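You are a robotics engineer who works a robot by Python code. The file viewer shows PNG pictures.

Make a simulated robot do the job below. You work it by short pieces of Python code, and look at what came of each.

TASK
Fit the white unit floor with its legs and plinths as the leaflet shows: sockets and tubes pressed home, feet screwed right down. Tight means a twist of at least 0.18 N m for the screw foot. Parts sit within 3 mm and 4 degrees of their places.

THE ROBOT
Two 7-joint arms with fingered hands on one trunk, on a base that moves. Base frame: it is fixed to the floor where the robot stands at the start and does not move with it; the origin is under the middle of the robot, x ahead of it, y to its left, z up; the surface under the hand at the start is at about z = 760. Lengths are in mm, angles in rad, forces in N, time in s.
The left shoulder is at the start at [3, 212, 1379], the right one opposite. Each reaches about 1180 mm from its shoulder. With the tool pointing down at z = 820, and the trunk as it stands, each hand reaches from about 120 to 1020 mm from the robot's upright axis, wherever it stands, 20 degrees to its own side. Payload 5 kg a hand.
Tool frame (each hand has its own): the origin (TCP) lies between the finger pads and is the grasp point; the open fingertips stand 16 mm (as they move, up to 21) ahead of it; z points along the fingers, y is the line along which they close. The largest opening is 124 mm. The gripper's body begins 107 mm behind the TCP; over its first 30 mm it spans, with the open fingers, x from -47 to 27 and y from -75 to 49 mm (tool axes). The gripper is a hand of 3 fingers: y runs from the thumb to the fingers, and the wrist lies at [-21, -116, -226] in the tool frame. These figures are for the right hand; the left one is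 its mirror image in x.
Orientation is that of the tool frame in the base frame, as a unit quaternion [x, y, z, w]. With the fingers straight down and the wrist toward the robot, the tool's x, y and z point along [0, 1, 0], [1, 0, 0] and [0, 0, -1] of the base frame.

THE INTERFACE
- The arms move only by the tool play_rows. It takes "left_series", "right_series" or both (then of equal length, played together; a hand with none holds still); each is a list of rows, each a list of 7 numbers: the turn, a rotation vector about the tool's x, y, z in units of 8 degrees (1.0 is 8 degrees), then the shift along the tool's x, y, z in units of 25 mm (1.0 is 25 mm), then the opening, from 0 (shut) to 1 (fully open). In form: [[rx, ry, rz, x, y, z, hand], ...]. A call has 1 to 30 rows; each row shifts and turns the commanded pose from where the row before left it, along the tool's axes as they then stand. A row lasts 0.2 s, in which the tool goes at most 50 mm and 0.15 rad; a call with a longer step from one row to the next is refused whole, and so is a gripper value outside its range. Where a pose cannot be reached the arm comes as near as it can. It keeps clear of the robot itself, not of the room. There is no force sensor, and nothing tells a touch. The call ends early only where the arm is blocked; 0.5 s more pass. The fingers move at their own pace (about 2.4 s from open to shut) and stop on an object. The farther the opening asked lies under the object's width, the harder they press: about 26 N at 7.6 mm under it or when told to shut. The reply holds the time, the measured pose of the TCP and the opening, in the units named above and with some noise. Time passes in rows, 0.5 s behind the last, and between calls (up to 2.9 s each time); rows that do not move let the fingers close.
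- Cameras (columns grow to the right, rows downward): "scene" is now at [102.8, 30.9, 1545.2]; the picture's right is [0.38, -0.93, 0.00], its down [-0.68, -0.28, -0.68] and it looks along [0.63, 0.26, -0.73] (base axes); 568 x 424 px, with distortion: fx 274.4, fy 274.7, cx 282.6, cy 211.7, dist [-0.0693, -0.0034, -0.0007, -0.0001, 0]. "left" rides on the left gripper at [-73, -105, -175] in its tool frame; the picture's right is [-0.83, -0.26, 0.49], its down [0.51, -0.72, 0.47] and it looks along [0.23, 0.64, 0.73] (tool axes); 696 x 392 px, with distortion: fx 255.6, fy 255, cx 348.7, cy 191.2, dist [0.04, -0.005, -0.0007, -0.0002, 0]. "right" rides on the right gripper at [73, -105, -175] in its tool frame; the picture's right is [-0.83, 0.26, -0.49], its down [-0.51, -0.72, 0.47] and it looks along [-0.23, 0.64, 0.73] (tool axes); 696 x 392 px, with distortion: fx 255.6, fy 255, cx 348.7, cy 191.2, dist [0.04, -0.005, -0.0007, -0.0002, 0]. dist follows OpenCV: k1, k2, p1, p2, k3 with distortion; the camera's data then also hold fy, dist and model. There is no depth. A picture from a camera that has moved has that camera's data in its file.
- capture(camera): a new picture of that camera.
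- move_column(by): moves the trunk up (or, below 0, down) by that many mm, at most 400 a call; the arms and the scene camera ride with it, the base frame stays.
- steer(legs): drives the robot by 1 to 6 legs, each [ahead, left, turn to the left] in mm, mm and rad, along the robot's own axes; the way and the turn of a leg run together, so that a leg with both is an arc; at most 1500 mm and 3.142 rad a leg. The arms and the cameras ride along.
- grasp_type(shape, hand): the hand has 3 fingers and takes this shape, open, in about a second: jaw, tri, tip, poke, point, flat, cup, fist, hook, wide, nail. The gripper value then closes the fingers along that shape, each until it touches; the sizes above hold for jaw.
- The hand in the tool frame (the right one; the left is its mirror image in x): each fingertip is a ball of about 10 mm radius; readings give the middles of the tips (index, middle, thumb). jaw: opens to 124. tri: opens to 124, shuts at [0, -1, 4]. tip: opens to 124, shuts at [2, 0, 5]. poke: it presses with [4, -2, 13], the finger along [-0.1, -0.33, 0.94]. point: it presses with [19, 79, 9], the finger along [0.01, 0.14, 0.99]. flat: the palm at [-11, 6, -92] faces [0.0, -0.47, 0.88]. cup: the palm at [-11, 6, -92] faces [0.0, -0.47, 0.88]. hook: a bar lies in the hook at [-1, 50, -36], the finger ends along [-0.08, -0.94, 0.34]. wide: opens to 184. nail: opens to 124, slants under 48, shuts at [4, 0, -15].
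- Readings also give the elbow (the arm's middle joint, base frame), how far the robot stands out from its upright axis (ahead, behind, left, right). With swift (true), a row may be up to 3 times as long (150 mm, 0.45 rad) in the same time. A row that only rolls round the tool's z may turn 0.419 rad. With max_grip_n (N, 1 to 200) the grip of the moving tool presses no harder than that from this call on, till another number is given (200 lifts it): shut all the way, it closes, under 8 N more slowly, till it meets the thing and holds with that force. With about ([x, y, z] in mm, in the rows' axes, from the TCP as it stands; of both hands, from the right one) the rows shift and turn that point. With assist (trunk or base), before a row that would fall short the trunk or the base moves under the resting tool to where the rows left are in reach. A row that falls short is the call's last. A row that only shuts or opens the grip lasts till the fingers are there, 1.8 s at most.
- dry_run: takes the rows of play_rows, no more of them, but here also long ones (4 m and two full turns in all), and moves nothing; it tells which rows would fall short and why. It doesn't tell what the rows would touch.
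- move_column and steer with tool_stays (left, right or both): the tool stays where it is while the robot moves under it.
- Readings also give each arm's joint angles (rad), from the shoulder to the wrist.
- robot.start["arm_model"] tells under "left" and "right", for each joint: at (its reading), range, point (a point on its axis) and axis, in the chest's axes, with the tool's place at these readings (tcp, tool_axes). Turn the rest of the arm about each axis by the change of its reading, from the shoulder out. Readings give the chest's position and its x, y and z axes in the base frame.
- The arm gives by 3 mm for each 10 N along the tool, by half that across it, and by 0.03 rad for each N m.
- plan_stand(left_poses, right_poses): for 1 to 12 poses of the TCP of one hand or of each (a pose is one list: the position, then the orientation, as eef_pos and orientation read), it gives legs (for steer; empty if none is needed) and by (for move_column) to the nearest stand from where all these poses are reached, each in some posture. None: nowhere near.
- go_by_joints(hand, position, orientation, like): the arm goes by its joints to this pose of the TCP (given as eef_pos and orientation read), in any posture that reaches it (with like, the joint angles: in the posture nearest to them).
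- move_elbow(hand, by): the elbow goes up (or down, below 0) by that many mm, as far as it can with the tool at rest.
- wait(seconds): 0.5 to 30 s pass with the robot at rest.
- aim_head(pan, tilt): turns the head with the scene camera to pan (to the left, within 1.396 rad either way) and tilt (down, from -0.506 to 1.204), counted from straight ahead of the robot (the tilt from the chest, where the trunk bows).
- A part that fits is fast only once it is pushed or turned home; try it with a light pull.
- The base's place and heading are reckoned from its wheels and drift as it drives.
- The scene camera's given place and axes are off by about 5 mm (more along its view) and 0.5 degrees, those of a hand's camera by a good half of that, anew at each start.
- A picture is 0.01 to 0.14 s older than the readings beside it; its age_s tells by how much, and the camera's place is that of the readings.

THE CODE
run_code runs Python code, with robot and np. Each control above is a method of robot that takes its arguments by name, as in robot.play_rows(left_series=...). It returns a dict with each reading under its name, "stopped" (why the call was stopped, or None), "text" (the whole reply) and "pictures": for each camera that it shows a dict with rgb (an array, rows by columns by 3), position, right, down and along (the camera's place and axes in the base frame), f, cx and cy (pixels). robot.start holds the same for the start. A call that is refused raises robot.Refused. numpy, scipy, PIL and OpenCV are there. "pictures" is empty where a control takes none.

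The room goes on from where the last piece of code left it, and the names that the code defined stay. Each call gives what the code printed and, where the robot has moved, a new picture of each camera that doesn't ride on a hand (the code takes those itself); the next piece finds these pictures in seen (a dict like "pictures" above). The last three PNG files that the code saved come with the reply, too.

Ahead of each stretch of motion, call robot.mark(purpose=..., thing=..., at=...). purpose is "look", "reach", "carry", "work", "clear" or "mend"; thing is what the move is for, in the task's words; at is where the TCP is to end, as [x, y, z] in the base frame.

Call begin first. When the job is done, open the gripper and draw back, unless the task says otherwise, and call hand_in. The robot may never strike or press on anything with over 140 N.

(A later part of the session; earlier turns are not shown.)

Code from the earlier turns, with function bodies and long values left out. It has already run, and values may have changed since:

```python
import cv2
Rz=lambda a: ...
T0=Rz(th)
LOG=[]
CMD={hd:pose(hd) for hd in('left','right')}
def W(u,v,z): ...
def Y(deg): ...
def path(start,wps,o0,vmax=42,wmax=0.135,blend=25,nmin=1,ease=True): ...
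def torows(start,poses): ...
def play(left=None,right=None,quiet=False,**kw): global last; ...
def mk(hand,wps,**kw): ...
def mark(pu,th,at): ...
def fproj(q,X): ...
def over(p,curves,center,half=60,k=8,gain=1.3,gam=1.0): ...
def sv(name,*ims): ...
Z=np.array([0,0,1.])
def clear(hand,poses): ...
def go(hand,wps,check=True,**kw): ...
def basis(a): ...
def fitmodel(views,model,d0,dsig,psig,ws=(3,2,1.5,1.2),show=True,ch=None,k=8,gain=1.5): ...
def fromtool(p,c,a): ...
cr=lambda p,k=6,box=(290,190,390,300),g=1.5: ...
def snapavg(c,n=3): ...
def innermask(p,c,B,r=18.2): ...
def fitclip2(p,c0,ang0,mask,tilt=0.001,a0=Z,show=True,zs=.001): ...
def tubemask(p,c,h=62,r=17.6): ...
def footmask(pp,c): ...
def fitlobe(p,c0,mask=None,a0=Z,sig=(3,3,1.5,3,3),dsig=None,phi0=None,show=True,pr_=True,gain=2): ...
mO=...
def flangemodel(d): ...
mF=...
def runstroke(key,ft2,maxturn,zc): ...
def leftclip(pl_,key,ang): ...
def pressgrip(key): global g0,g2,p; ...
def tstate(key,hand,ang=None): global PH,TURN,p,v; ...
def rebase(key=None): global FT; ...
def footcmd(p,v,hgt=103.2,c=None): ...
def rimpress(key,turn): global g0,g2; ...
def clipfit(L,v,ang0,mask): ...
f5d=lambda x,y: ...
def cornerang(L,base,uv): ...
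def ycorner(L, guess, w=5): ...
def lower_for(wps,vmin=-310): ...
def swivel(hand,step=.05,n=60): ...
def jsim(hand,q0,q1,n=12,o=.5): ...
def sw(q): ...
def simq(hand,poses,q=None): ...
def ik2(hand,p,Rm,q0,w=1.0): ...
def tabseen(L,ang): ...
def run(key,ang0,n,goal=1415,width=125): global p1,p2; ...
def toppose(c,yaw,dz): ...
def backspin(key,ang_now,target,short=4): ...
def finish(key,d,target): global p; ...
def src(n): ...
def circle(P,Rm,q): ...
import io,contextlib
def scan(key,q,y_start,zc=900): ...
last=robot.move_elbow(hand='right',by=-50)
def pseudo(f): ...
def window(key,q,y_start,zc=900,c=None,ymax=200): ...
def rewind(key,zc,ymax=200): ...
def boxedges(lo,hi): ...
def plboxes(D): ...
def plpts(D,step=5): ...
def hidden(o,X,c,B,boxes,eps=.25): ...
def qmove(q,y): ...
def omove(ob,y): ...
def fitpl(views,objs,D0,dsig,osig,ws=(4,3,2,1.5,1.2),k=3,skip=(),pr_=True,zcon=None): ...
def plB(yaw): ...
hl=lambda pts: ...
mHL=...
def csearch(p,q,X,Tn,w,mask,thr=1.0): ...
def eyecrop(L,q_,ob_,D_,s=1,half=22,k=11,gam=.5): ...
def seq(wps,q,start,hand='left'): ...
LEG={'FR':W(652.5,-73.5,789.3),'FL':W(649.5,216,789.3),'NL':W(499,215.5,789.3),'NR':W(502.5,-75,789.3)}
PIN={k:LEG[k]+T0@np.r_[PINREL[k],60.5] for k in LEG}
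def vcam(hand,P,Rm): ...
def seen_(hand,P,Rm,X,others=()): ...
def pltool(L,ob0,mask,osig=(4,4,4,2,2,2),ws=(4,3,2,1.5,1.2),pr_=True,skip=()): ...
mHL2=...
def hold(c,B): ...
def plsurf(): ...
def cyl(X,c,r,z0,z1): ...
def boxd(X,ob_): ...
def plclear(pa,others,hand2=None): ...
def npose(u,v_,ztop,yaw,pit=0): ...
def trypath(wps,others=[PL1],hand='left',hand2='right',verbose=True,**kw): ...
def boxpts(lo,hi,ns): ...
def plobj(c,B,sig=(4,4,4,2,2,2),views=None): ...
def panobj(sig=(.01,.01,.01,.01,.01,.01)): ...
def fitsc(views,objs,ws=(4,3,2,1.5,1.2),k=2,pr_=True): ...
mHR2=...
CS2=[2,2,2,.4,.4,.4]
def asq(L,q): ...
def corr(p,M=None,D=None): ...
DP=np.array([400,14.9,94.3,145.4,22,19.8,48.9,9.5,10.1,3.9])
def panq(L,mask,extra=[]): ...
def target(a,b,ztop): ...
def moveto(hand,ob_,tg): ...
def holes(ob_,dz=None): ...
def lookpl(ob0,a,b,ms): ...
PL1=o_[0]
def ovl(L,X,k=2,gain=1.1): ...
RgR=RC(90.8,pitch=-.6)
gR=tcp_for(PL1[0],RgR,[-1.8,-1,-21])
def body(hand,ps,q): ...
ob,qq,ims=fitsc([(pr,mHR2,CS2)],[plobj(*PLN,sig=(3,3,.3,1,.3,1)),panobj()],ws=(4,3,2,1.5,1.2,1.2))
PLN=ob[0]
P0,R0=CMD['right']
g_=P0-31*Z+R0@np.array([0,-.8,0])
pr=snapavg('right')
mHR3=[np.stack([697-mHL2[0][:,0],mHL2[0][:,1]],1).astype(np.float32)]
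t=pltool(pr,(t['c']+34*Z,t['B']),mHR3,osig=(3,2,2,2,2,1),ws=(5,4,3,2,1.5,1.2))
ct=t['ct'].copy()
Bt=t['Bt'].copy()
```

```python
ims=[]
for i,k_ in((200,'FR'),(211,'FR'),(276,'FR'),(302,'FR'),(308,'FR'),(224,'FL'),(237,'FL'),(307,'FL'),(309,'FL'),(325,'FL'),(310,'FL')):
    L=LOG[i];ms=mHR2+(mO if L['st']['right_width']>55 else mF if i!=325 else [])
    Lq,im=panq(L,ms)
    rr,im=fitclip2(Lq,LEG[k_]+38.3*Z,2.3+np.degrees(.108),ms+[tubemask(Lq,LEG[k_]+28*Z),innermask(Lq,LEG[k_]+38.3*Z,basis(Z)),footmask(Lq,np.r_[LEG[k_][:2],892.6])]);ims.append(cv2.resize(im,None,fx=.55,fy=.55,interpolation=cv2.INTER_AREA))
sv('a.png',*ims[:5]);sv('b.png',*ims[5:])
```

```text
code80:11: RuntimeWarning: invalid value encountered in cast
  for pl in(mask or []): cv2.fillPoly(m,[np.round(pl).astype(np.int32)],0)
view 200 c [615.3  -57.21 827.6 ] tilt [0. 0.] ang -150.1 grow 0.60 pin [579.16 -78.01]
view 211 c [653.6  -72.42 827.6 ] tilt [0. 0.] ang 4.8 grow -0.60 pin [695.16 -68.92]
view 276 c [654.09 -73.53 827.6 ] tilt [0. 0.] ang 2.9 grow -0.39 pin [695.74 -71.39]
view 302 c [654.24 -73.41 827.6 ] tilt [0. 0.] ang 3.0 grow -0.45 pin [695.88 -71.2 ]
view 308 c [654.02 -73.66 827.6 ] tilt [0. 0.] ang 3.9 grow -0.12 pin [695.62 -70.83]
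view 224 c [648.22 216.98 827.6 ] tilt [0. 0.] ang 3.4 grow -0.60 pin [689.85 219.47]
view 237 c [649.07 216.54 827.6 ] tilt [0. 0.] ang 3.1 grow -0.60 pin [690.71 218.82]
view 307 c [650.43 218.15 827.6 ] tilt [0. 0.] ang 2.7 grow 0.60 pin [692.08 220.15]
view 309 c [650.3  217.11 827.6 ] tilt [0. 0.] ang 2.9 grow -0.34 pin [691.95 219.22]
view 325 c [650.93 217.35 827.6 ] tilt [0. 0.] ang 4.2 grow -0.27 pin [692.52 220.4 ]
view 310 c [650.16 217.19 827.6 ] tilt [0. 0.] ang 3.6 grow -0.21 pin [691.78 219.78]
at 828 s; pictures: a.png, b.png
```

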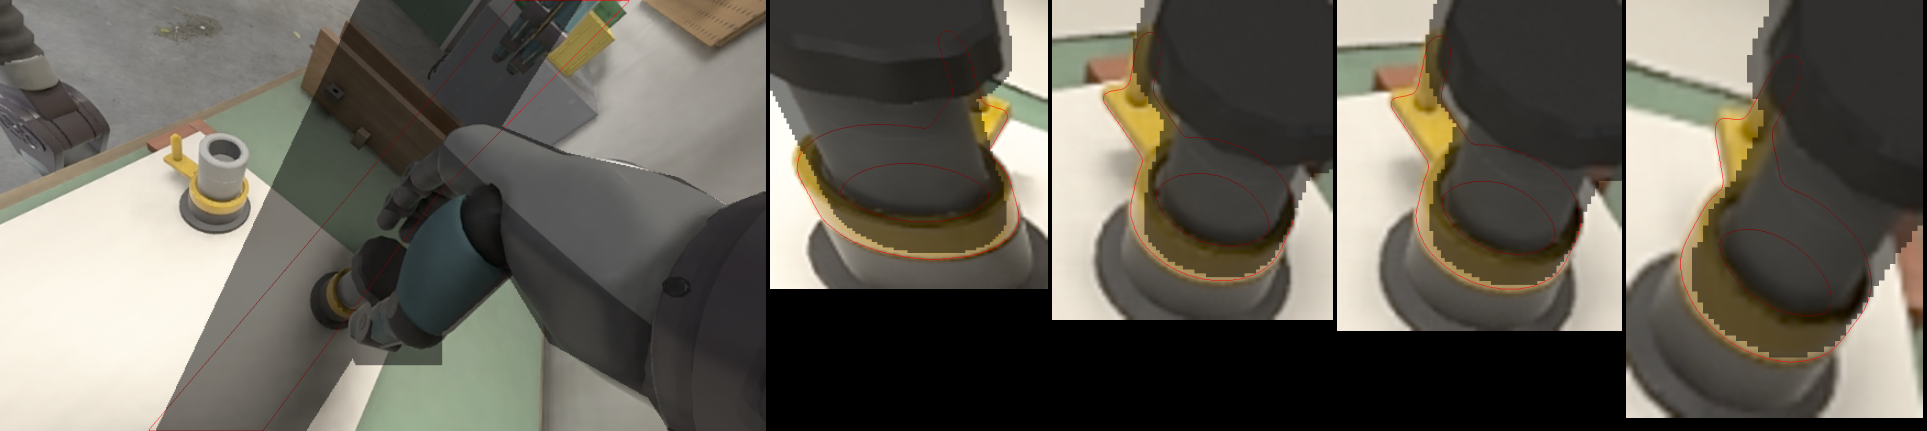

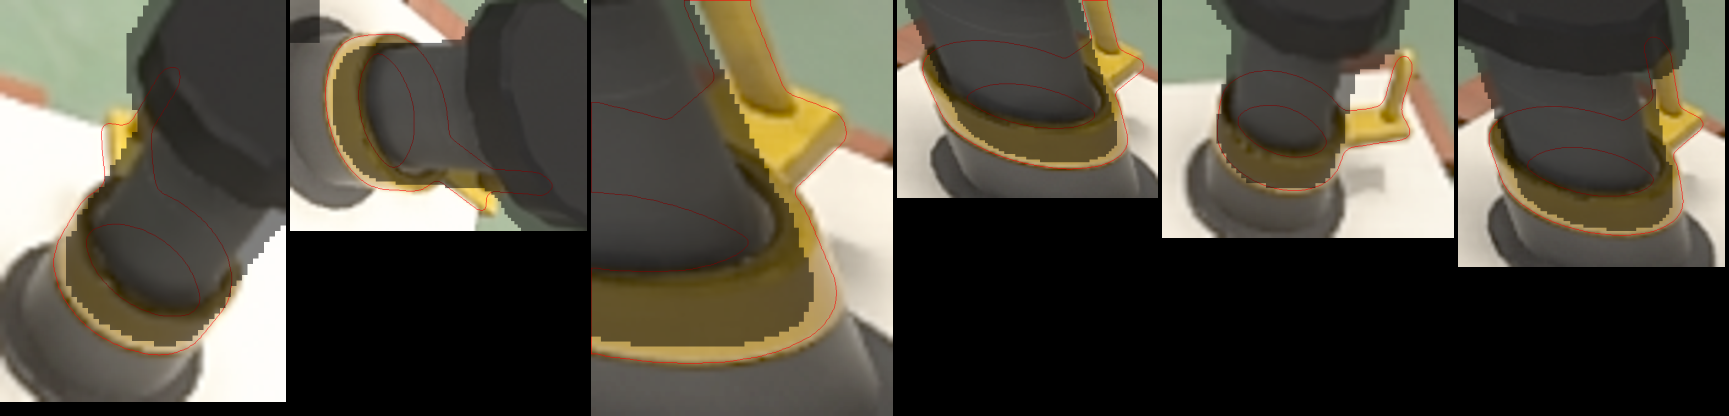

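```python
PIN['FR']=W(695.5,-71.0,849.9);PIN['FL']=W(691.8,219.5,849.9)
tgF=target('FR','FL',916.5);print(tgF[0]@T0,np.degrees(np.arctan2(*(tgF[1][:,0]@T0)[1::-1])))
hov=(tgF[0]+T0@np.array([3,0,0]),tgF[1])
wps=[npose(622,458,1002,180.3),npose(625,420,1012,160),npose(670,300,1012,108),npose(722,190,1008,90.8),npose(722,160,930,90.8),(*hold(*hov),0)]
pa=trypath(wps,others=[PLN],hand='right',hand2='left',vmax=34,wmax=.11,blend=22)
print(clear('right',pa));tx=robot.dry_run(right_series=torows(CMD['right'],pa[:30]))['text'];print(tx[:200])
```

```text
[711.2   74.47 916.5 ] 90.72971745918126
sim: elbow v -193.0 -10.0 z 969.0 1043.0 end elbow [ 259. -193.  973.] q [ 0.48  0.41 -0.53  1.91  0.19 -1.44  0.6 ] err 0.0 stand 30.0
24 foot,pin,leg,other,stand,panel,hand2 [ 18.   9.  31. 161.  48.  29. 187.] [22 23 23  0 20  0  9]
[620. 459. 901.] 91 [ 394.  -12. 1024.] q4 1.51 q6 -1.31 err 0.0 (56, 92)
[620. 459. 935.] 91 [ 404.  -11. 1033.] q4 1.55 q6 -1.36 err 0.0 (57, 91)
[620. 458. 967.] 90 [ 414.  -10. 1043.] q4 1.58 q6 -1.40 err 0.0 (57, 91)
[621. 451. 982.] 87 [ 414.  -16. 1042.] q4 1.63 q6 -1.41 err 0.0 (52, 94)
[622. 439. 985.] 80 [ 406.  -26. 1035.] q4 1.68 q6 -1.41 err 0.0 (43, 98)
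[623. 428. 988.] 74 [ 398.  -34. 1027.] q4 1.73 q6 -1.42 err 0.0 (35, 102)
[626. 415. 990.] 68 [ 390.  -41. 1021.] q4 1.78 q6 -1.44 err 0.0 (26, 104)
[631. 401. 990.] 61 [ 382.  -48. 1014.] q4 1.81 q6 -1.45 err 0.0 (18, 106)
[637. 386. 990.] 55 [ 375.  -53. 1009.] q4 1.84 q6 -1.47 err 0.0 (10, 107)
[642. 372. 990.] 49 [ 368.  -57. 1003.] q4 1.86 q6 -1.49 err 0.0 (3, 108)
[648. 358. 990.] 43 [361. -60. 998.] q4 1.89 q6 -1.51 err 0.0 (-5, 107)
[654. 343. 990.] 36 [355. -62. 994.] q4 1.90 q6 -1.54 err 0.0 (-11, 107)
[659. 329. 990.] 30 [349. -62. 990.] q4 1.92 q6 -1.57 err 0.0 (-18, 106)
[665. 314. 990.] 24 [345. -62. 987.] q4 1.93 q6 -1.61 err 0.0 (-24, 105)
[673. 296. 990.] 18 [341. -64. 984.] q4 1.94 q6 -1.64 err 0.0 (-29, 104)
[687. 267. 989.] 13 [338. -75. 984.] q4 1.94 q6 -1.65 err 0.0 (-31, 103)
[701. 236. 988.] 8 [336. -87. 985.] q4 1.93 q6 -1.66 err 0.0 (-34, 102)
[716. 206. 986.] 3 [335. -97. 986.] q4 1.92 q6 -1.67 err 0.0 (-37, 101)
[722. 186. 969.] 1 [ 325. -109.  982.] q4 1.91 q6 -1.64 err 0.0 (-40, 100)
[723. 173. 937.] 1 [ 308. -121.  974.] q4 1.89 q6 -1.57 err 0.0 (-43, 99)
[722. 157. 911.] 1 [ 293. -134.  969.] q4 1.87 q6 -1.51 err 0.0 (-45, 98)
[719. 126. 903.] 1 [ 279. -157.  969.] q4 1.89 q6 -1.48 err 0.0 (-44, 98)
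[716.  93. 897.] 1 [ 266. -181.  972.] q4 1.90 q6 -1.45 err 0.0 (-44, 98)
[715.  77. 895.] 1 [ 259. -193.  973.] q4 1.91 q6 -1.44 err 0.0 (-43, 98)
[222. 234. 248. 253. 253. 254. 254. 252. 251. 251. 246. 234. 221. 208. 191. 156. 120.  83.  57.  47.  42.  30.  32.  34.]
every row is in reach
right fingertips at the last pose, as now bent (base frame): [[713.0, 163.0, 891.0], [717.0, 140.0, 891.0], [685.0, 151.0, 892.0]]
at 828 s; pictures: scene
```

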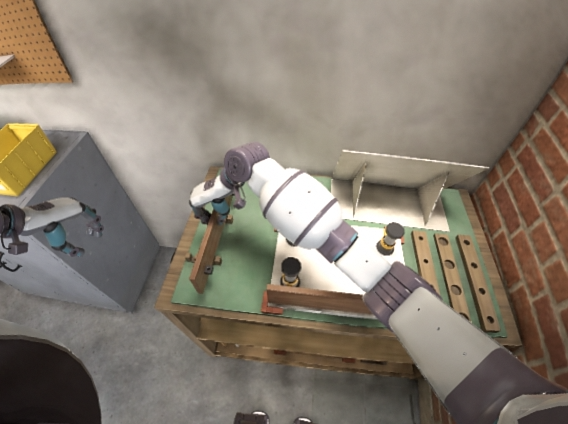

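```python
play(right=pa)
pr=snapavg('right');p=snapavg('left')
def lookR(ob0,ms=mHR3,ws=(5,4,3,2,1.5,1.2,1.2)):
    ob,qq,ims=fitsc([(pr,ms,CS2)],[plobj(*ob0),panobj(),plobj(*PLN,sig=(.5,.5,.3,.3,.1,.1))],ws=ws)
    print('eye bottoms minus pin tips',[((h_-PIN[k_])@T0).round(1) for h_,k_ in zip(holes(ob[0]),('FR','FL'))]);return ob,qq,ims
ob,qq,ims=lookR(hov)
def pincrops(q_):
    Lq=asq(pr,q_);return [over(Lq,[np.array([PIN[k_]-z*Z for z in(0,10,20,30)]),np.array([holes(ob[0])[i],holes(ob[0],0)[i]])],PIN[k_],32,10,1.2,.7) for i,k_ in((1,'FL'),(0,'FR'))]
sv('a.png',ims[0]);sv('b.png',*pincrops(qq[0]))
```

```text
right t 833.6 tcp [715.07  75.16 894.6 ] err [ 0.37 -1.48 -0.11] rot [ 0.18 -0.2  -0.14] w 10.0 
   elbow [ 277.86 -232.5   999.5 ] q [0.55, 0.504, -0.651, 1.911, 0.246, -1.408, 0.721] chest [30.3, 198.0, 1381.7]  
plinth c [712.56  74.4  916.18] yaw 90.48 up [-0.09 -0.3 ] +- [1.07 1.08 0.42 0.25 0.22 0.32]
panel c [575.87  70.75 789.3 ] yaw 0.82 up [0. 0.] +- [0.01 0.01 0.01 0.01 0.01 0.01]
plinth c [440.34  70.36 883.  ] yaw -89.30 up [-0.04  0.08] +- [0.5  0.49 0.3  0.3  0.1  0.1 ]
view 330 n 245 good 240 med 0.1 cam [-0.15 -0.01  0.57  0.03  0.05  0.05]
eye bottoms minus pin tips [array([0.8, 0.2, 7.1]), array([2.1, 0.5, 8.6])]
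at 834 s; pictures: scene, a.png, b.png
```

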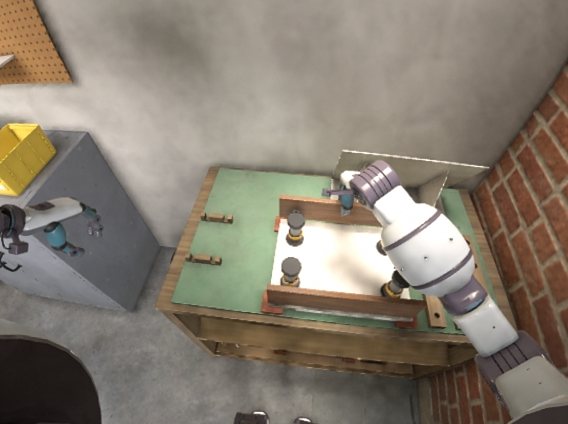

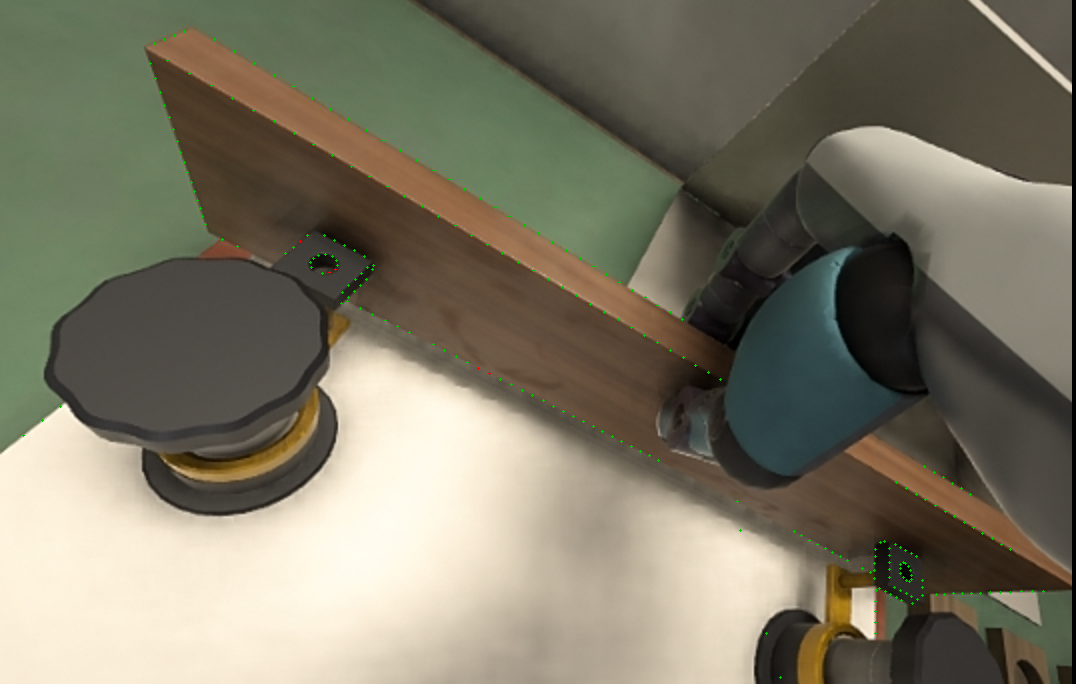

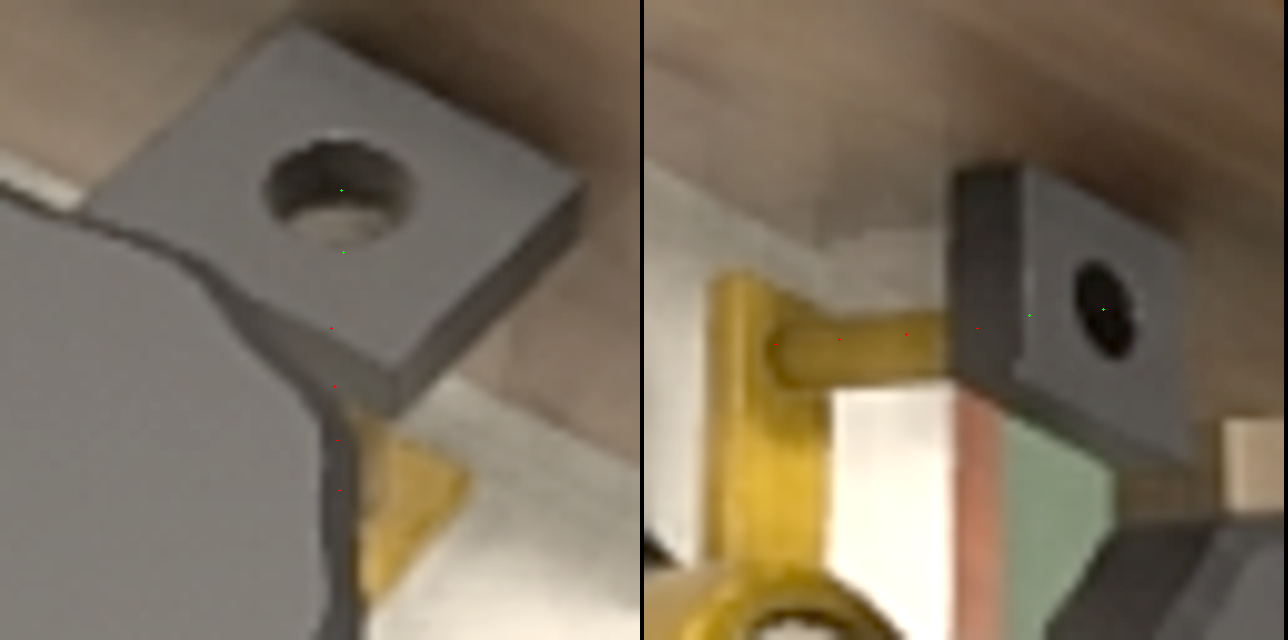

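```python
def farlook(ob0,show=True):
    t=pltool(pr,ob0,mHR3,osig=(3,3,3,1,1,1),ws=(4,3,2,1.5,1.2,1.2),pr_=False);ob_=(t['c'],t['B']);print('plinth',t['c']@T0,'yaw %.2f'%np.degrees(np.arctan2(*(t['B'][:,0]@T0)[1::-1])),'up',np.degrees(t['B'][:,2]@T0)[:2],'in tool',t['ct'])
    ims=[];res={}
    for i,k_ in enumerate(('FR','FL')):
        fm=footmask(pr,np.r_[LEG[k_][:2],892.6])
        d,rl,im=fitmodel([(pr,LEG[k_],[fm]+mHR3)],flangemodel,[0],np.array([.001]),np.array([4,4,.01,.01,.01]),ws=(5,3,2,1.5,1.2),k=6,gain=1);b=rl[0][0]
        r=fitlobe(pr,np.r_[b[:2],892.6],mHR3,sig=(2,2,.3,.3,.3));res[k_]=(b,r['c'])
        pin=b+T0@np.r_[PREL[k_],60.6];print(k_,'eye bottom minus pin',((holes(ob_)[i]-pin)@T0).round(1),'foot-base',((r['c']-b)@T0).round(1));ims+=im+[r['im']]
    return ob_,res,ims
PREL={'FR':(41.6,2.3),'FL':(41.6,2.2)}
obF,res,ims=farlook(ob[0])
sv('a.png',*[cv2.resize(i_,None,fx=.7,fy=.7) for i_ in ims])
q_=corr(pr)
def tabpts(k_,b):
    a=np.arctan2(PREL[k_][1],PREL[k_][0]);B=T0@Rz(a);X=[]
    for s in np.linspace(0,1,9): X+=[[48.5,-7+14*s,30.3],[25+23.5*s,7,30.3],[25+23.5*s,-7,30.3],[25+23.5*s,7,26.3] if k_=='FR' else [25+23.5*s,-7,26.3]]
    return [b+np.array(X)@B.T,np.array([b+B@[41.7,0,z] for z in(30.3,40,50,60.6)])]
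sv('b.png',*[over(pr,tabpts(k_,res[k_][0])+[np.array([holes(obF)[i],holes(obF,0)[i]])],PIN[k_]-15*Z,26,13,1.2,.7) for i,k_ in((1,'FL'),(0,'FR'))])
```

```text
plinth [712.76  74.13 915.77] yaw 90.44 up [-0.14 -0.28] in tool [ -2.25  -0.35 -21.71]
view 330 c [651.06 -73.   789.3 ] d [-1.44  0.5  -0.    0.   -0.  ] +- [0.14 0.12 0.01 0.01 0.01] n [9, 27] med 0.1
view 330 c [651.4  -72.95 892.7 ] tilt [0.17 0.35] +- [0.12 0.32 0.28 0.2  0.15] n 112 120 | tool [-148.27  -64.55    0.38] [0.38 0.99] phase world 7.7 tool 6.8 
FR eye bottom minus pin [ 3.8 -0.4  6.7] foot-base [  0.3   0.1 103.4]
view 330 c [648.17 216.37 789.3 ] d [-1.33  0.37 -0.   -0.    0.  ] +- [0.08 0.07 0.01 0.01 0.01] n [9, 29] med 0.1
view 330 c [648.26 216.19 892.05] tilt [-0.1   0.04] +- [0.02 0.03 0.09 0.11 0.11] n 250 255 | tool [140.88 -62.74   1.21] [0.07 0.7 ] phase world 23.4 tool 22.4 
FL eye bottom minus pin [4.5 1.1 8.1] foot-base [  0.1  -0.2 102.7]
at 834 s; pictures: a.png, b.png
```

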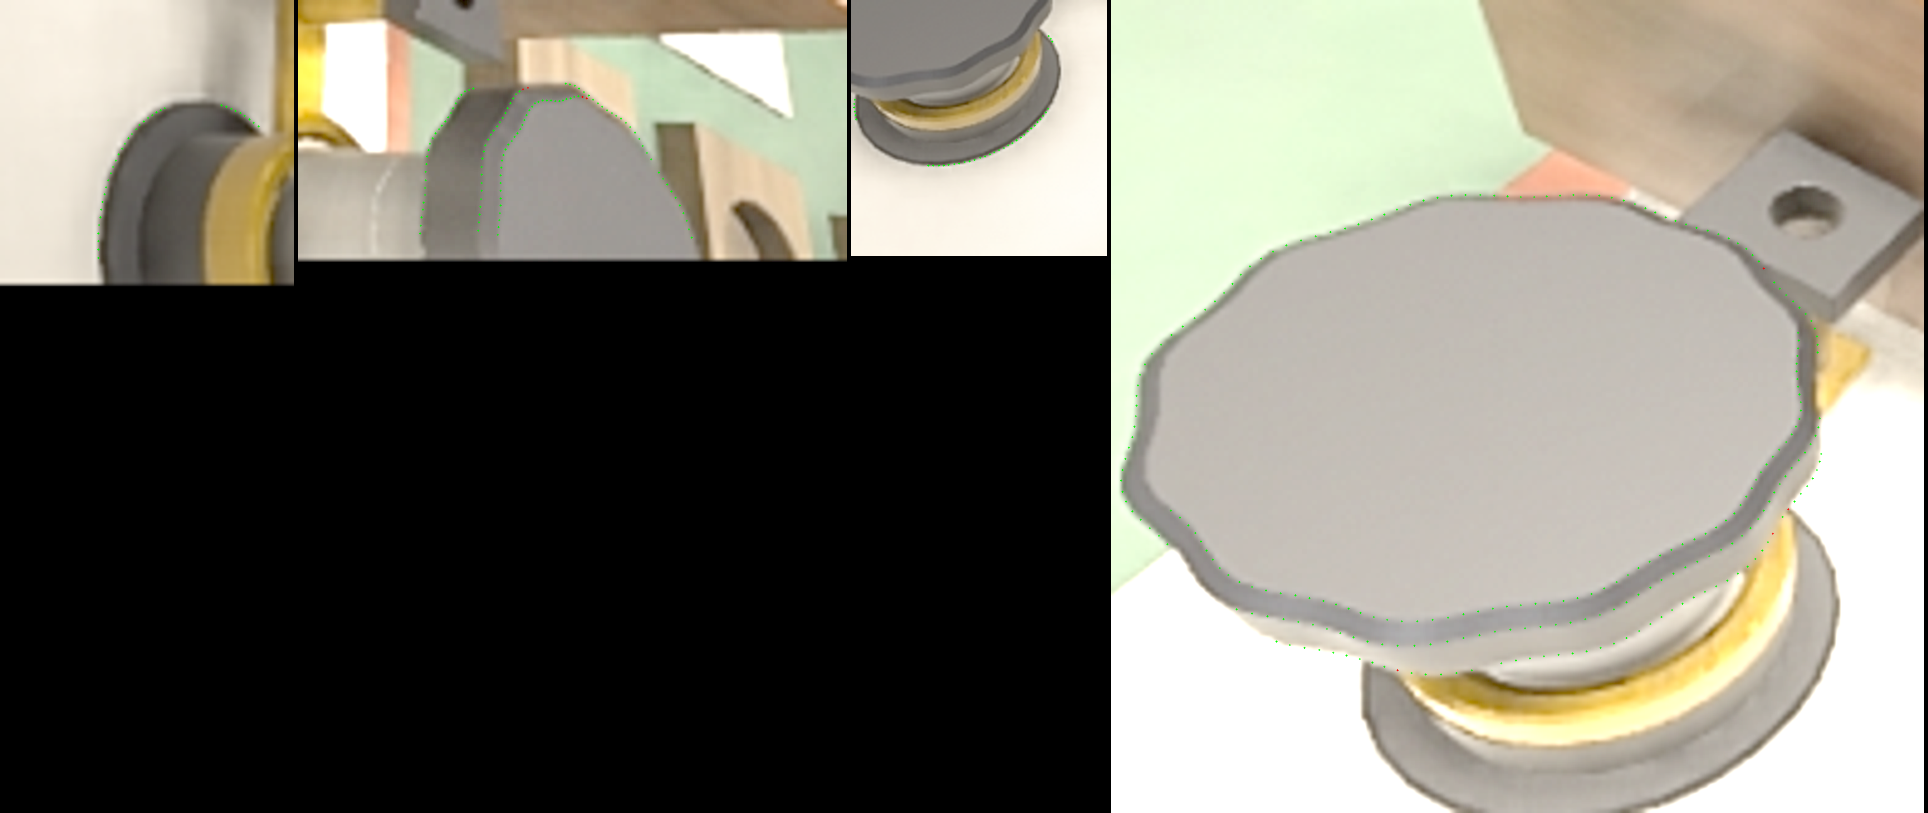

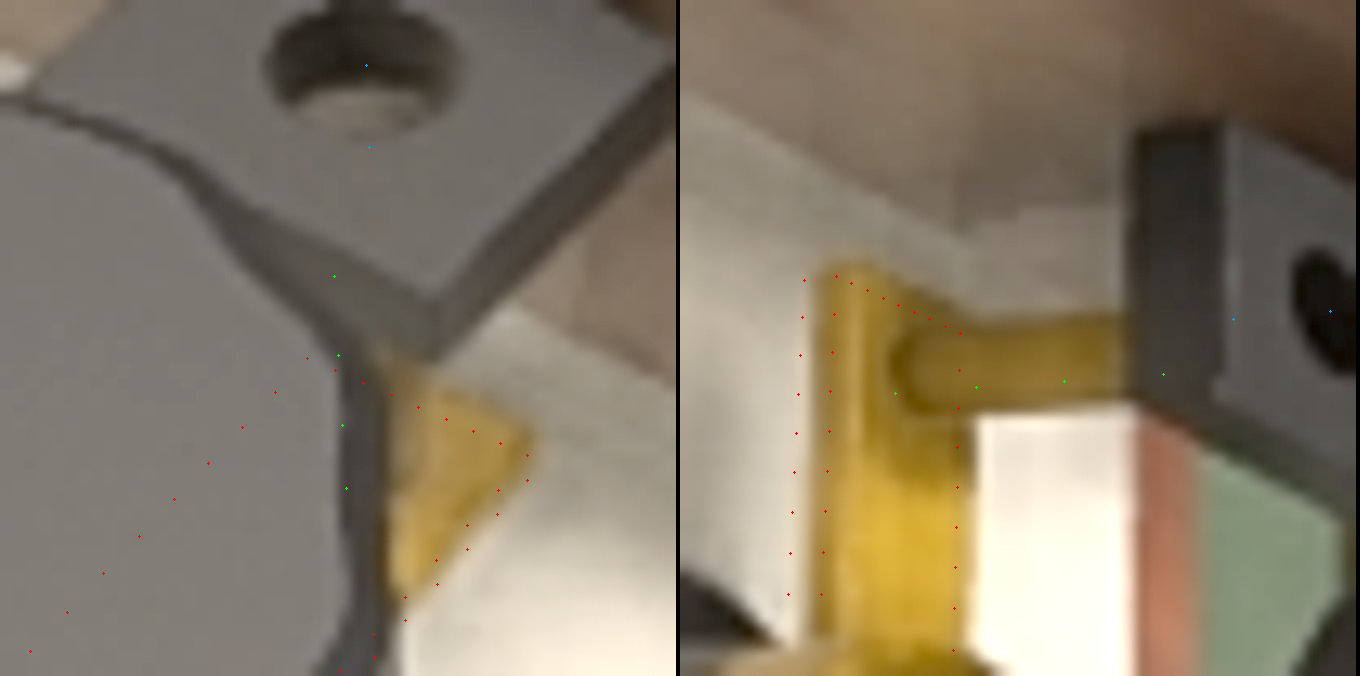

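```python
PREL={'FR':(42.9,2.3),'FL':(42.6,2.2)}
def setpins(res):
    for k_ in('FR','FL'): PIN[k_]=res[k_][0]+T0@np.r_[PREL[k_],60.6]
setpins(res);tg=target('FR','FL',912.0);g1=moveto('right',obF,tg);print((g1[0]-CMD['right'][0])@T0)
play(right=mk('right',[(*g1,0)],vmax=3,wmax=.01))
pr=snapavg('right')
obF,res,ims=farlook(tg);setpins(res)
def tabpts(k_,b):
    a=np.arctan2(PREL[k_][1],PREL[k_][0]);B=T0@Rz(a);X=[];Rp=np.hypot(*PREL[k_])
    for s in np.linspace(0,1,9): X+=[[Rp+6.8,-7+14*s,31.3],[25+(Rp-18.2)*s,7,31.3],[25+(Rp-18.2)*s,-7,31.3],[25+(Rp-18.2)*s,7 if k_=='FR' else -7,27.3]]
    return [b+np.array(X)@B.T,np.array([b+B@[Rp,0,z] for z in(31.3,40,50,60.6)])]
def farcrops(): sv('b.png',*[over(pr,tabpts(k_,res[k_][0])+[np.array([holes(obF)[i],holes(obF,0)[i]])],PIN[k_]-10*Z,26,13,1.2,.7) for i,k_ in((1,'FL'),(0,'FR'))])
farcrops()
```

```text
[-2.91 -0.1  -3.78]
right t 834.7 tcp [712.66  75.22 890.5 ] err [ 0.87 -1.31 -0.42] rot [ 0.15 -0.17 -0.01] w 10.0 
   elbow [ 275.58 -232.16  998.3 ] q [0.545, 0.506, -0.654, 1.911, 0.244, -1.408, 0.719] chest [30.4, 197.9, 1381.7]  
plinth [711.05  72.21 914.19] yaw 91.27 up [ 1.19 -0.08] in tool [ -2.31  -1.74 -21.68]
view 332 c [654.1  -76.36 789.3 ] d [ 1.6  -2.86 -0.    0.   -0.  ] +- [0.14 0.11 0.01 0.01 0.01] n [9, 29] med 0.09
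view 332 c [654.34 -76.78 892.97] tilt [-0.22  0.4 ] +- [0.13 0.33 0.28 0.2  0.16] n 115 127 | tool [-150.06  -61.46   -0.04] [-0.01  0.42] phase world 7.1 tool 6.0 
FR eye bottom minus pin [-1.5  0.6  6. ] foot-base [  0.2  -0.4 103.7]
view 332 c [651.23 215.26 789.3 ] d [ 1.73 -0.74  0.    0.   -0.  ] +- [0.07 0.07 0.01 0.01 0.01] n [7, 31] med 0.09
view 332 c [651.02 214.97 893.73] tilt [-0.16 -0.05] +- [0.02 0.03 0.09 0.11 0.1 ] n 242 255 | tool [141.69 -59.3   -2.9 ] [-0.46  0.47] phase world 23.3 tool 22.2 
FL eye bottom minus pin [-4.8 -0.2  6.5] foot-base [ -0.2  -0.3 104.4]
at 835 s; pictures: scene, b.png
```

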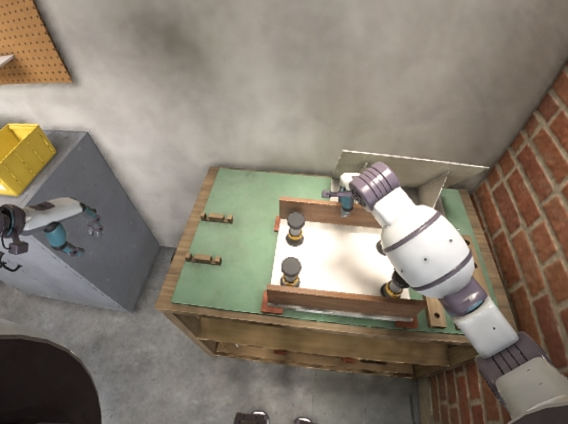

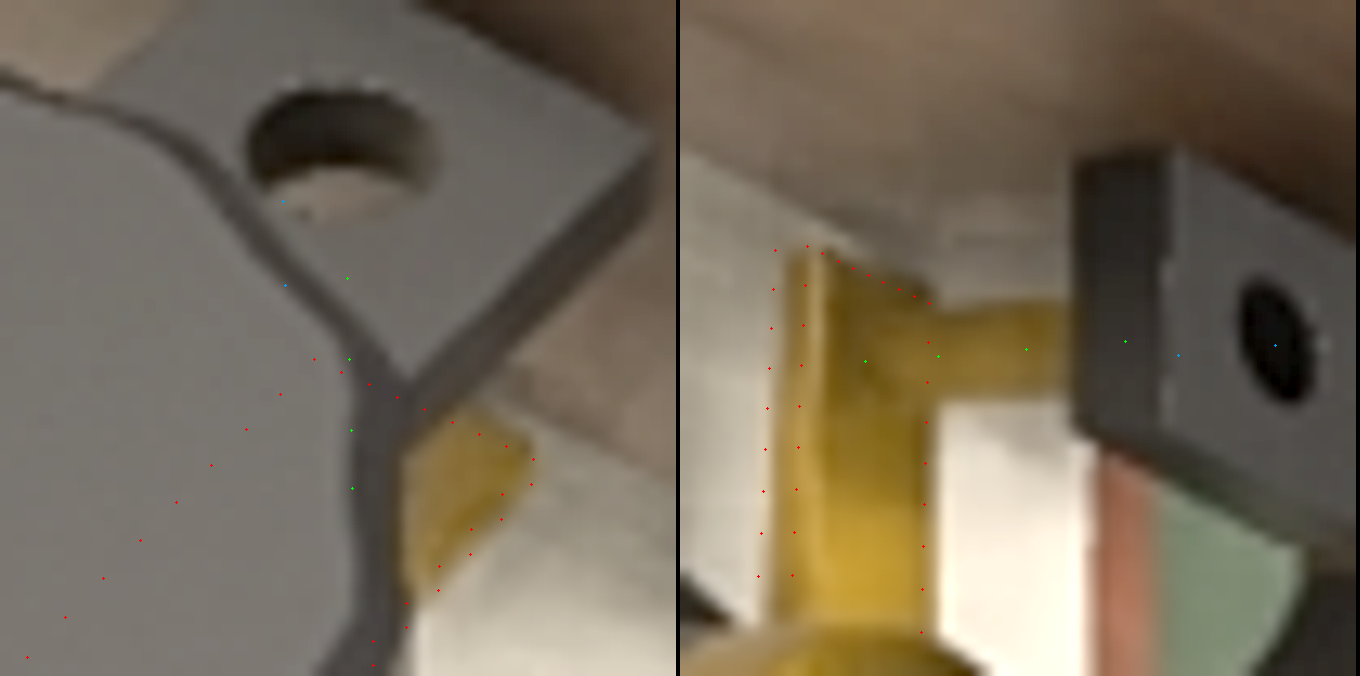

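```python
def inhand(L): return fromtool(L,ct,Z)[0],np.stack([fromtool(L,ct,Bt[:,i])[1] for i in range(3)],1)
def farlook(show=True):
    global pr
    t=pltool(pr,inhand(pr),mHR3,osig=(1.5,1.5,1.5,1,1,1),ws=(4,3,2,1.5,1.2,1.2),pr_=True);ob_=(t['c'],t['B']);res={};dz=0
    for it in range(2):
        zs=[]
        for i,k_ in enumerate(('FR','FL')):
            with contextlib.redirect_stdout(io.StringIO()):
                fm=footmask(pr,np.r_[LEG[k_][:2],892.6]);b0=LEG[k_] if it==0 else np.r_[res[k_][0][:2],789.3+dz]
                d,rl,im=fitmodel([(pr,b0,[fm]+mHR3)],flangemodel,[0],np.array([.001]),np.array([4,4,.01,.01,.01]),ws=(5,3,2,1.5,1.2),k=6,gain=1,show=False);b=rl[0][0]
                r=fitlobe(pr,b+103.2*Z,mHR3,sig=(2,2,2 if k_=='FL' else .3,.3,.3),show=False);res[k_]=(b,r['c'])
        if it==0: dz=res['FL'][1][2]-892.3
    setpins(res);print('dz',round(dz,2))
    for i,k_ in enumerate(('FR','FL')): print(k_,'base',(res[k_][0]@T0).round(1),'eye bottom minus pin',((holes(ob_)[i]-PIN[k_])@T0).round(1),'foot-base',((res[k_][1]-res[k_][0])@T0).round(1))
    return ob_,res,t
obF,res,t=farlook();farcrops();sv('a.png',t['im'])
```

```text
plinth 0 c [712.42  72.3  914.22] along [-0.01  1.   -0.  ] yaw 90.42 up [-0.    0.07] +- [0.13 0.07 0.08 0.05 0.05 0.03]
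view 332 n 245 good 235 med 0.1 cam [ 0.  0.  0. -0. -0.  0.]
in tool [ -2.25  -0.37 -21.7 ] x [ 1.    0.01 -0.01] up [-0.35  0.63]
dz 1.59
FR base [653.7 -75.3 790.9] eye bottom minus pin [-0.7 -0.3  4.5] foot-base [  0.1   0.  103.5]
FL base [651.1 215.  790.9] eye bottom minus pin [0.1 0.3 4.2] foot-base [ -0.1  -0.1 103. ]
at 835 s; pictures: b.png, a.png
```

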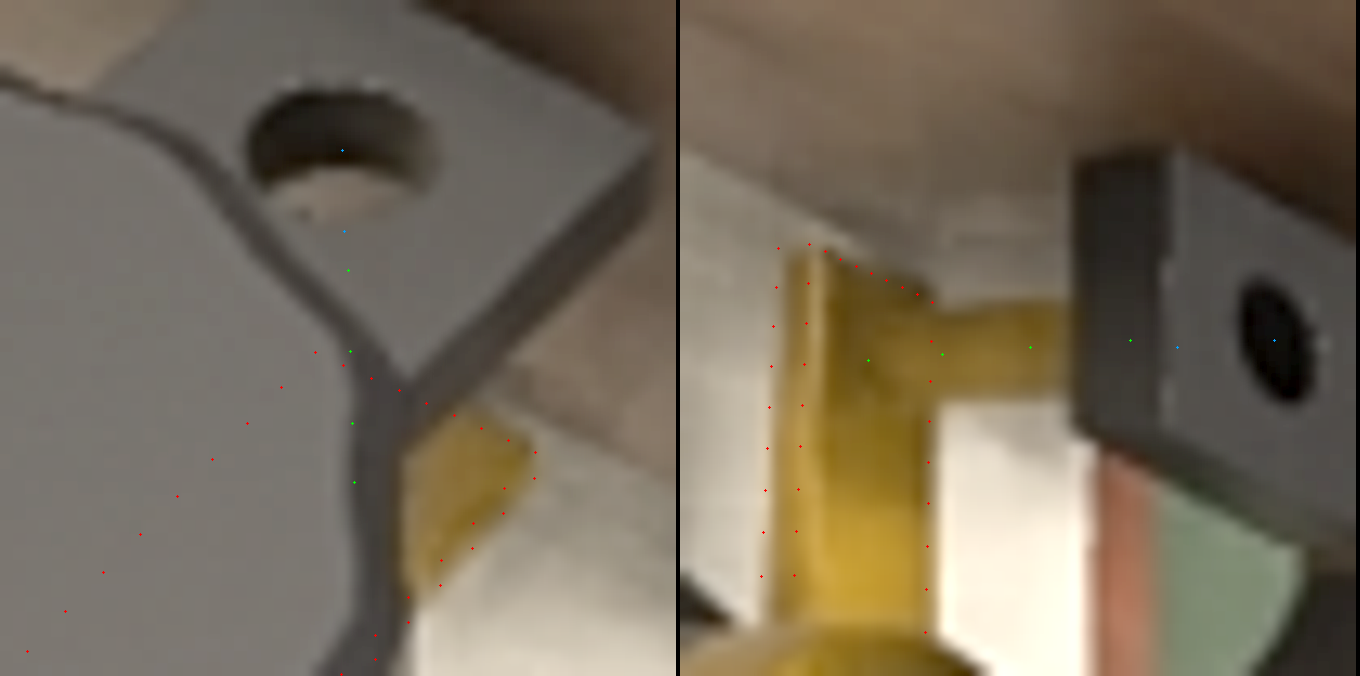

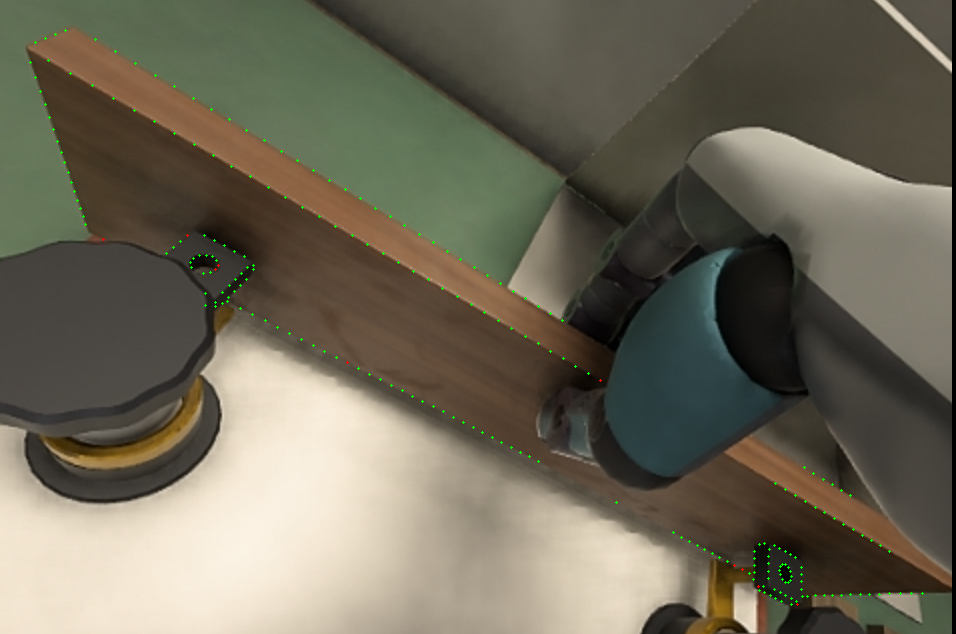

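```python
tg=target('FR','FL',obF[0][2]-2.5);g1=moveto('right',obF,tg);print((g1[0]-CMD['right'][0])@T0)
mark("work","plinth",g1[0]-28*Z)
pa=[(*g1,0)]+path(g1,[(g1[0]-13*Z,g1[1],0)],0,vmax=2.2,ease=False)
play(right=pa)
pr=snapavg('right');obF,res,t=farlook();farcrops();sv('a.png',t['im'])
```

```text
[ 0.25  0.03 -2.49]
right t 836.5 tcp [713.12  76.68 875.6 ] err [1.08 0.12 0.17] rot [ 0.08 -0.17 -0.17] w 10.0 
   elbow [ 271.41 -229.79  992.3 ] q [0.531, 0.501, -0.66, 1.89, 0.23, -1.379, 0.721] chest [30.3, 197.9, 1381.7]  
plinth 0 c [711.87  74.58 895.93] along [-0.01  1.   -0.  ] yaw 90.65 up [0.09 0.22] +- [0.14 0.07 0.09 0.06 0.05 0.03]
view 333 n 223 good 214 med 0.1 cam [-0. -0.  0. -0. -0.  0.]
in tool [ -2.14  -0.3  -21.66] x [ 1.    0.01 -0.  ] up [-0.14  0.74]
dz -0.8
FR base [653.2 -74.  788.5] eye bottom minus pin [ -0.2   0.5 -11. ] foot-base [ -0.    0.2 103.5]
FL base [649.9 215.9 788.5] eye bottom minus pin [  0.1   1.4 -12.1] foot-base [ -0.  -0. 103.]
at 836 s; pictures: scene, b.png, a.png
```

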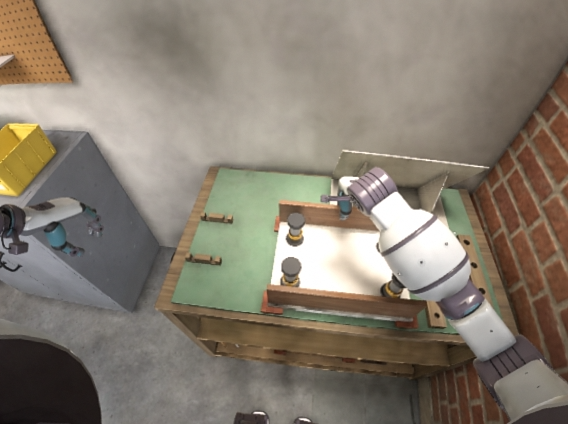

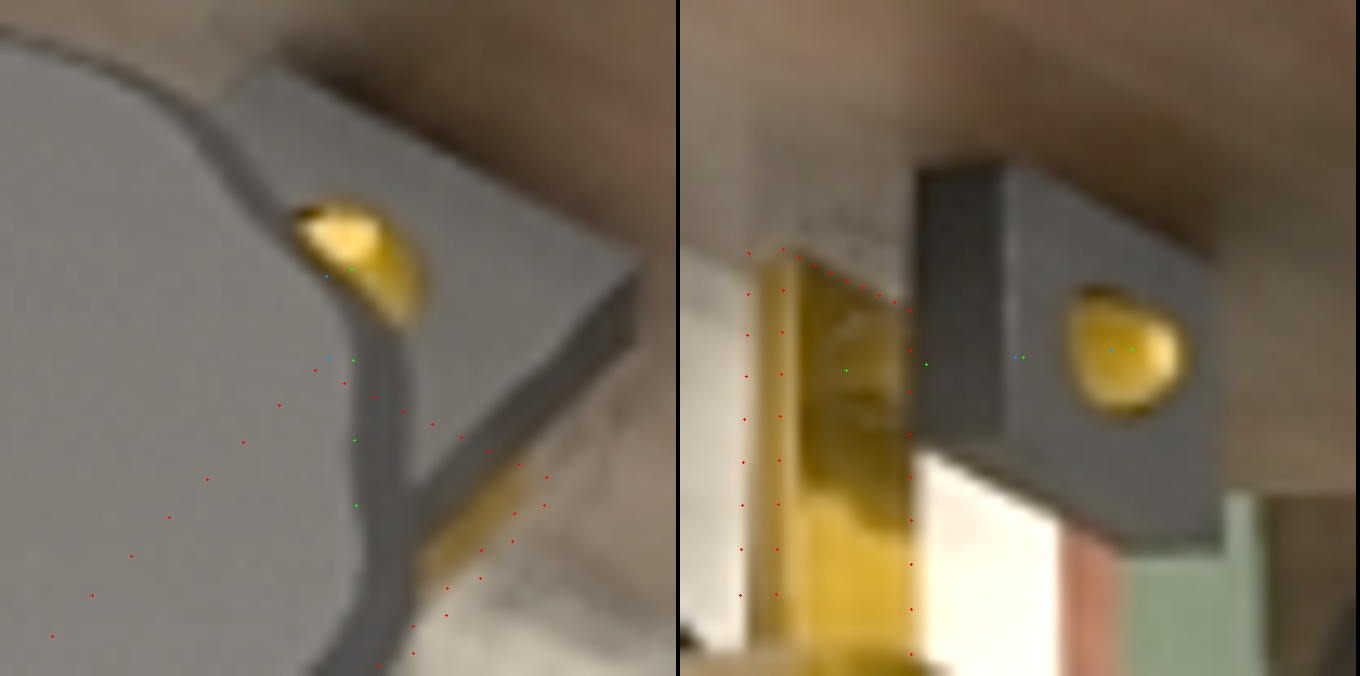

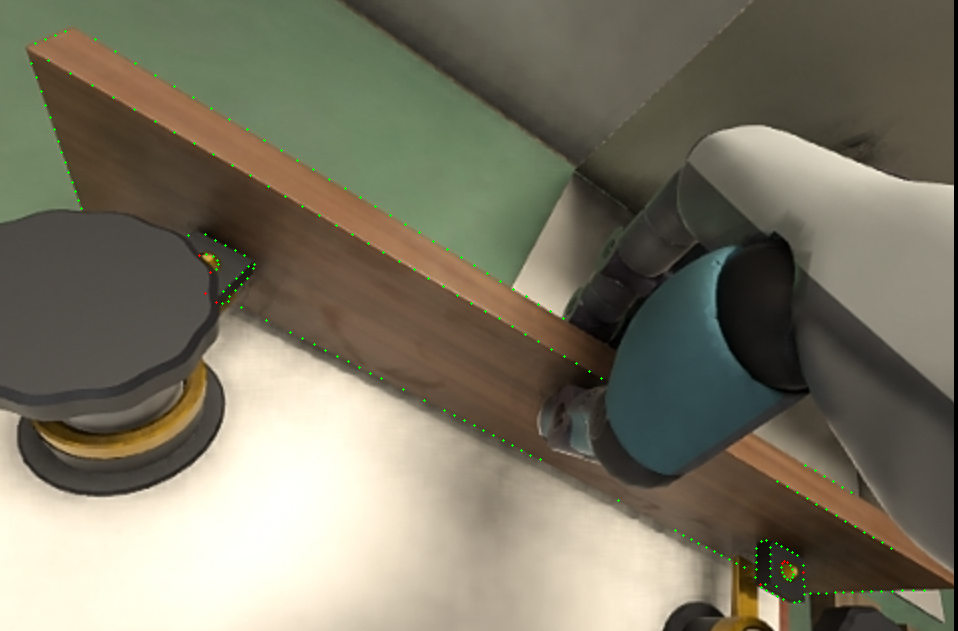

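```python
def idealF(res):
    a,b=res['FR'][0],res['FL'][0];x_=(b-a)/np.linalg.norm(b-a);B=np.stack([x_,np.cross(Z,x_),Z],1);return (a+b)/2-B[:,1]*60.2+DP[2]*Z,B
tg=idealF(res);g1=moveto('right',obF,tg);print((g1[0]-CMD['right'][0])@T0)
pa=path(CMD['right'],[(g1[0]+4*Z,g1[1],0),(g1[0]-3*Z,g1[1],0)],0,vmax=2.4,blend=1,ease=False)
play(right=pa)
pr=snapavg('right');obF,res,t=farlook();farcrops();sv('a.png',t['im'])
print('off its place',(obF[0]-idealF(res)[0])@T0)
```

```text
[ -0.11  -2.88 -13.13]
right t 838.1 tcp [711.61  72.92 861.3 ] err [-0.32 -0.77  2.  ] rot [-0.22 -0.16 -0.18] w 10.1 
   elbow [ 264.62 -229.36  993.8 ] q [0.515, 0.504, -0.661, 1.873, 0.222, -1.347, 0.719] chest [29.4, 197.7, 1381.8]  
plinth 0 c [710.12  70.33 883.43] along [-0.01  1.    0.  ] yaw 90.71 up [ 0.2  -0.06] +- [0.14 0.07 0.09 0.05 0.05 0.03]
view 334 n 229 good 218 med 0.1 cam [-0.  0. -0. -0. -0.  0.]
in tool [ -2.27  -0.26 -21.86] x [ 1.    0.01 -0.01] up [-0.36  0.83]
dz 0.03
FR base [651.9 -74.3 789.3] eye bottom minus pin [ -0.6  -3.2 -25. ] foot-base [  0.3  -0.1 103.4]
FL base [648.6 215.5 789.3] eye bottom minus pin [ -0.7  -2.1 -24.7] foot-base [  0.1  -0.1 103. ]
off its place [-0.34 -0.93 -0.2 ]
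at 838 s; pictures: scene, b.png, a.png
```

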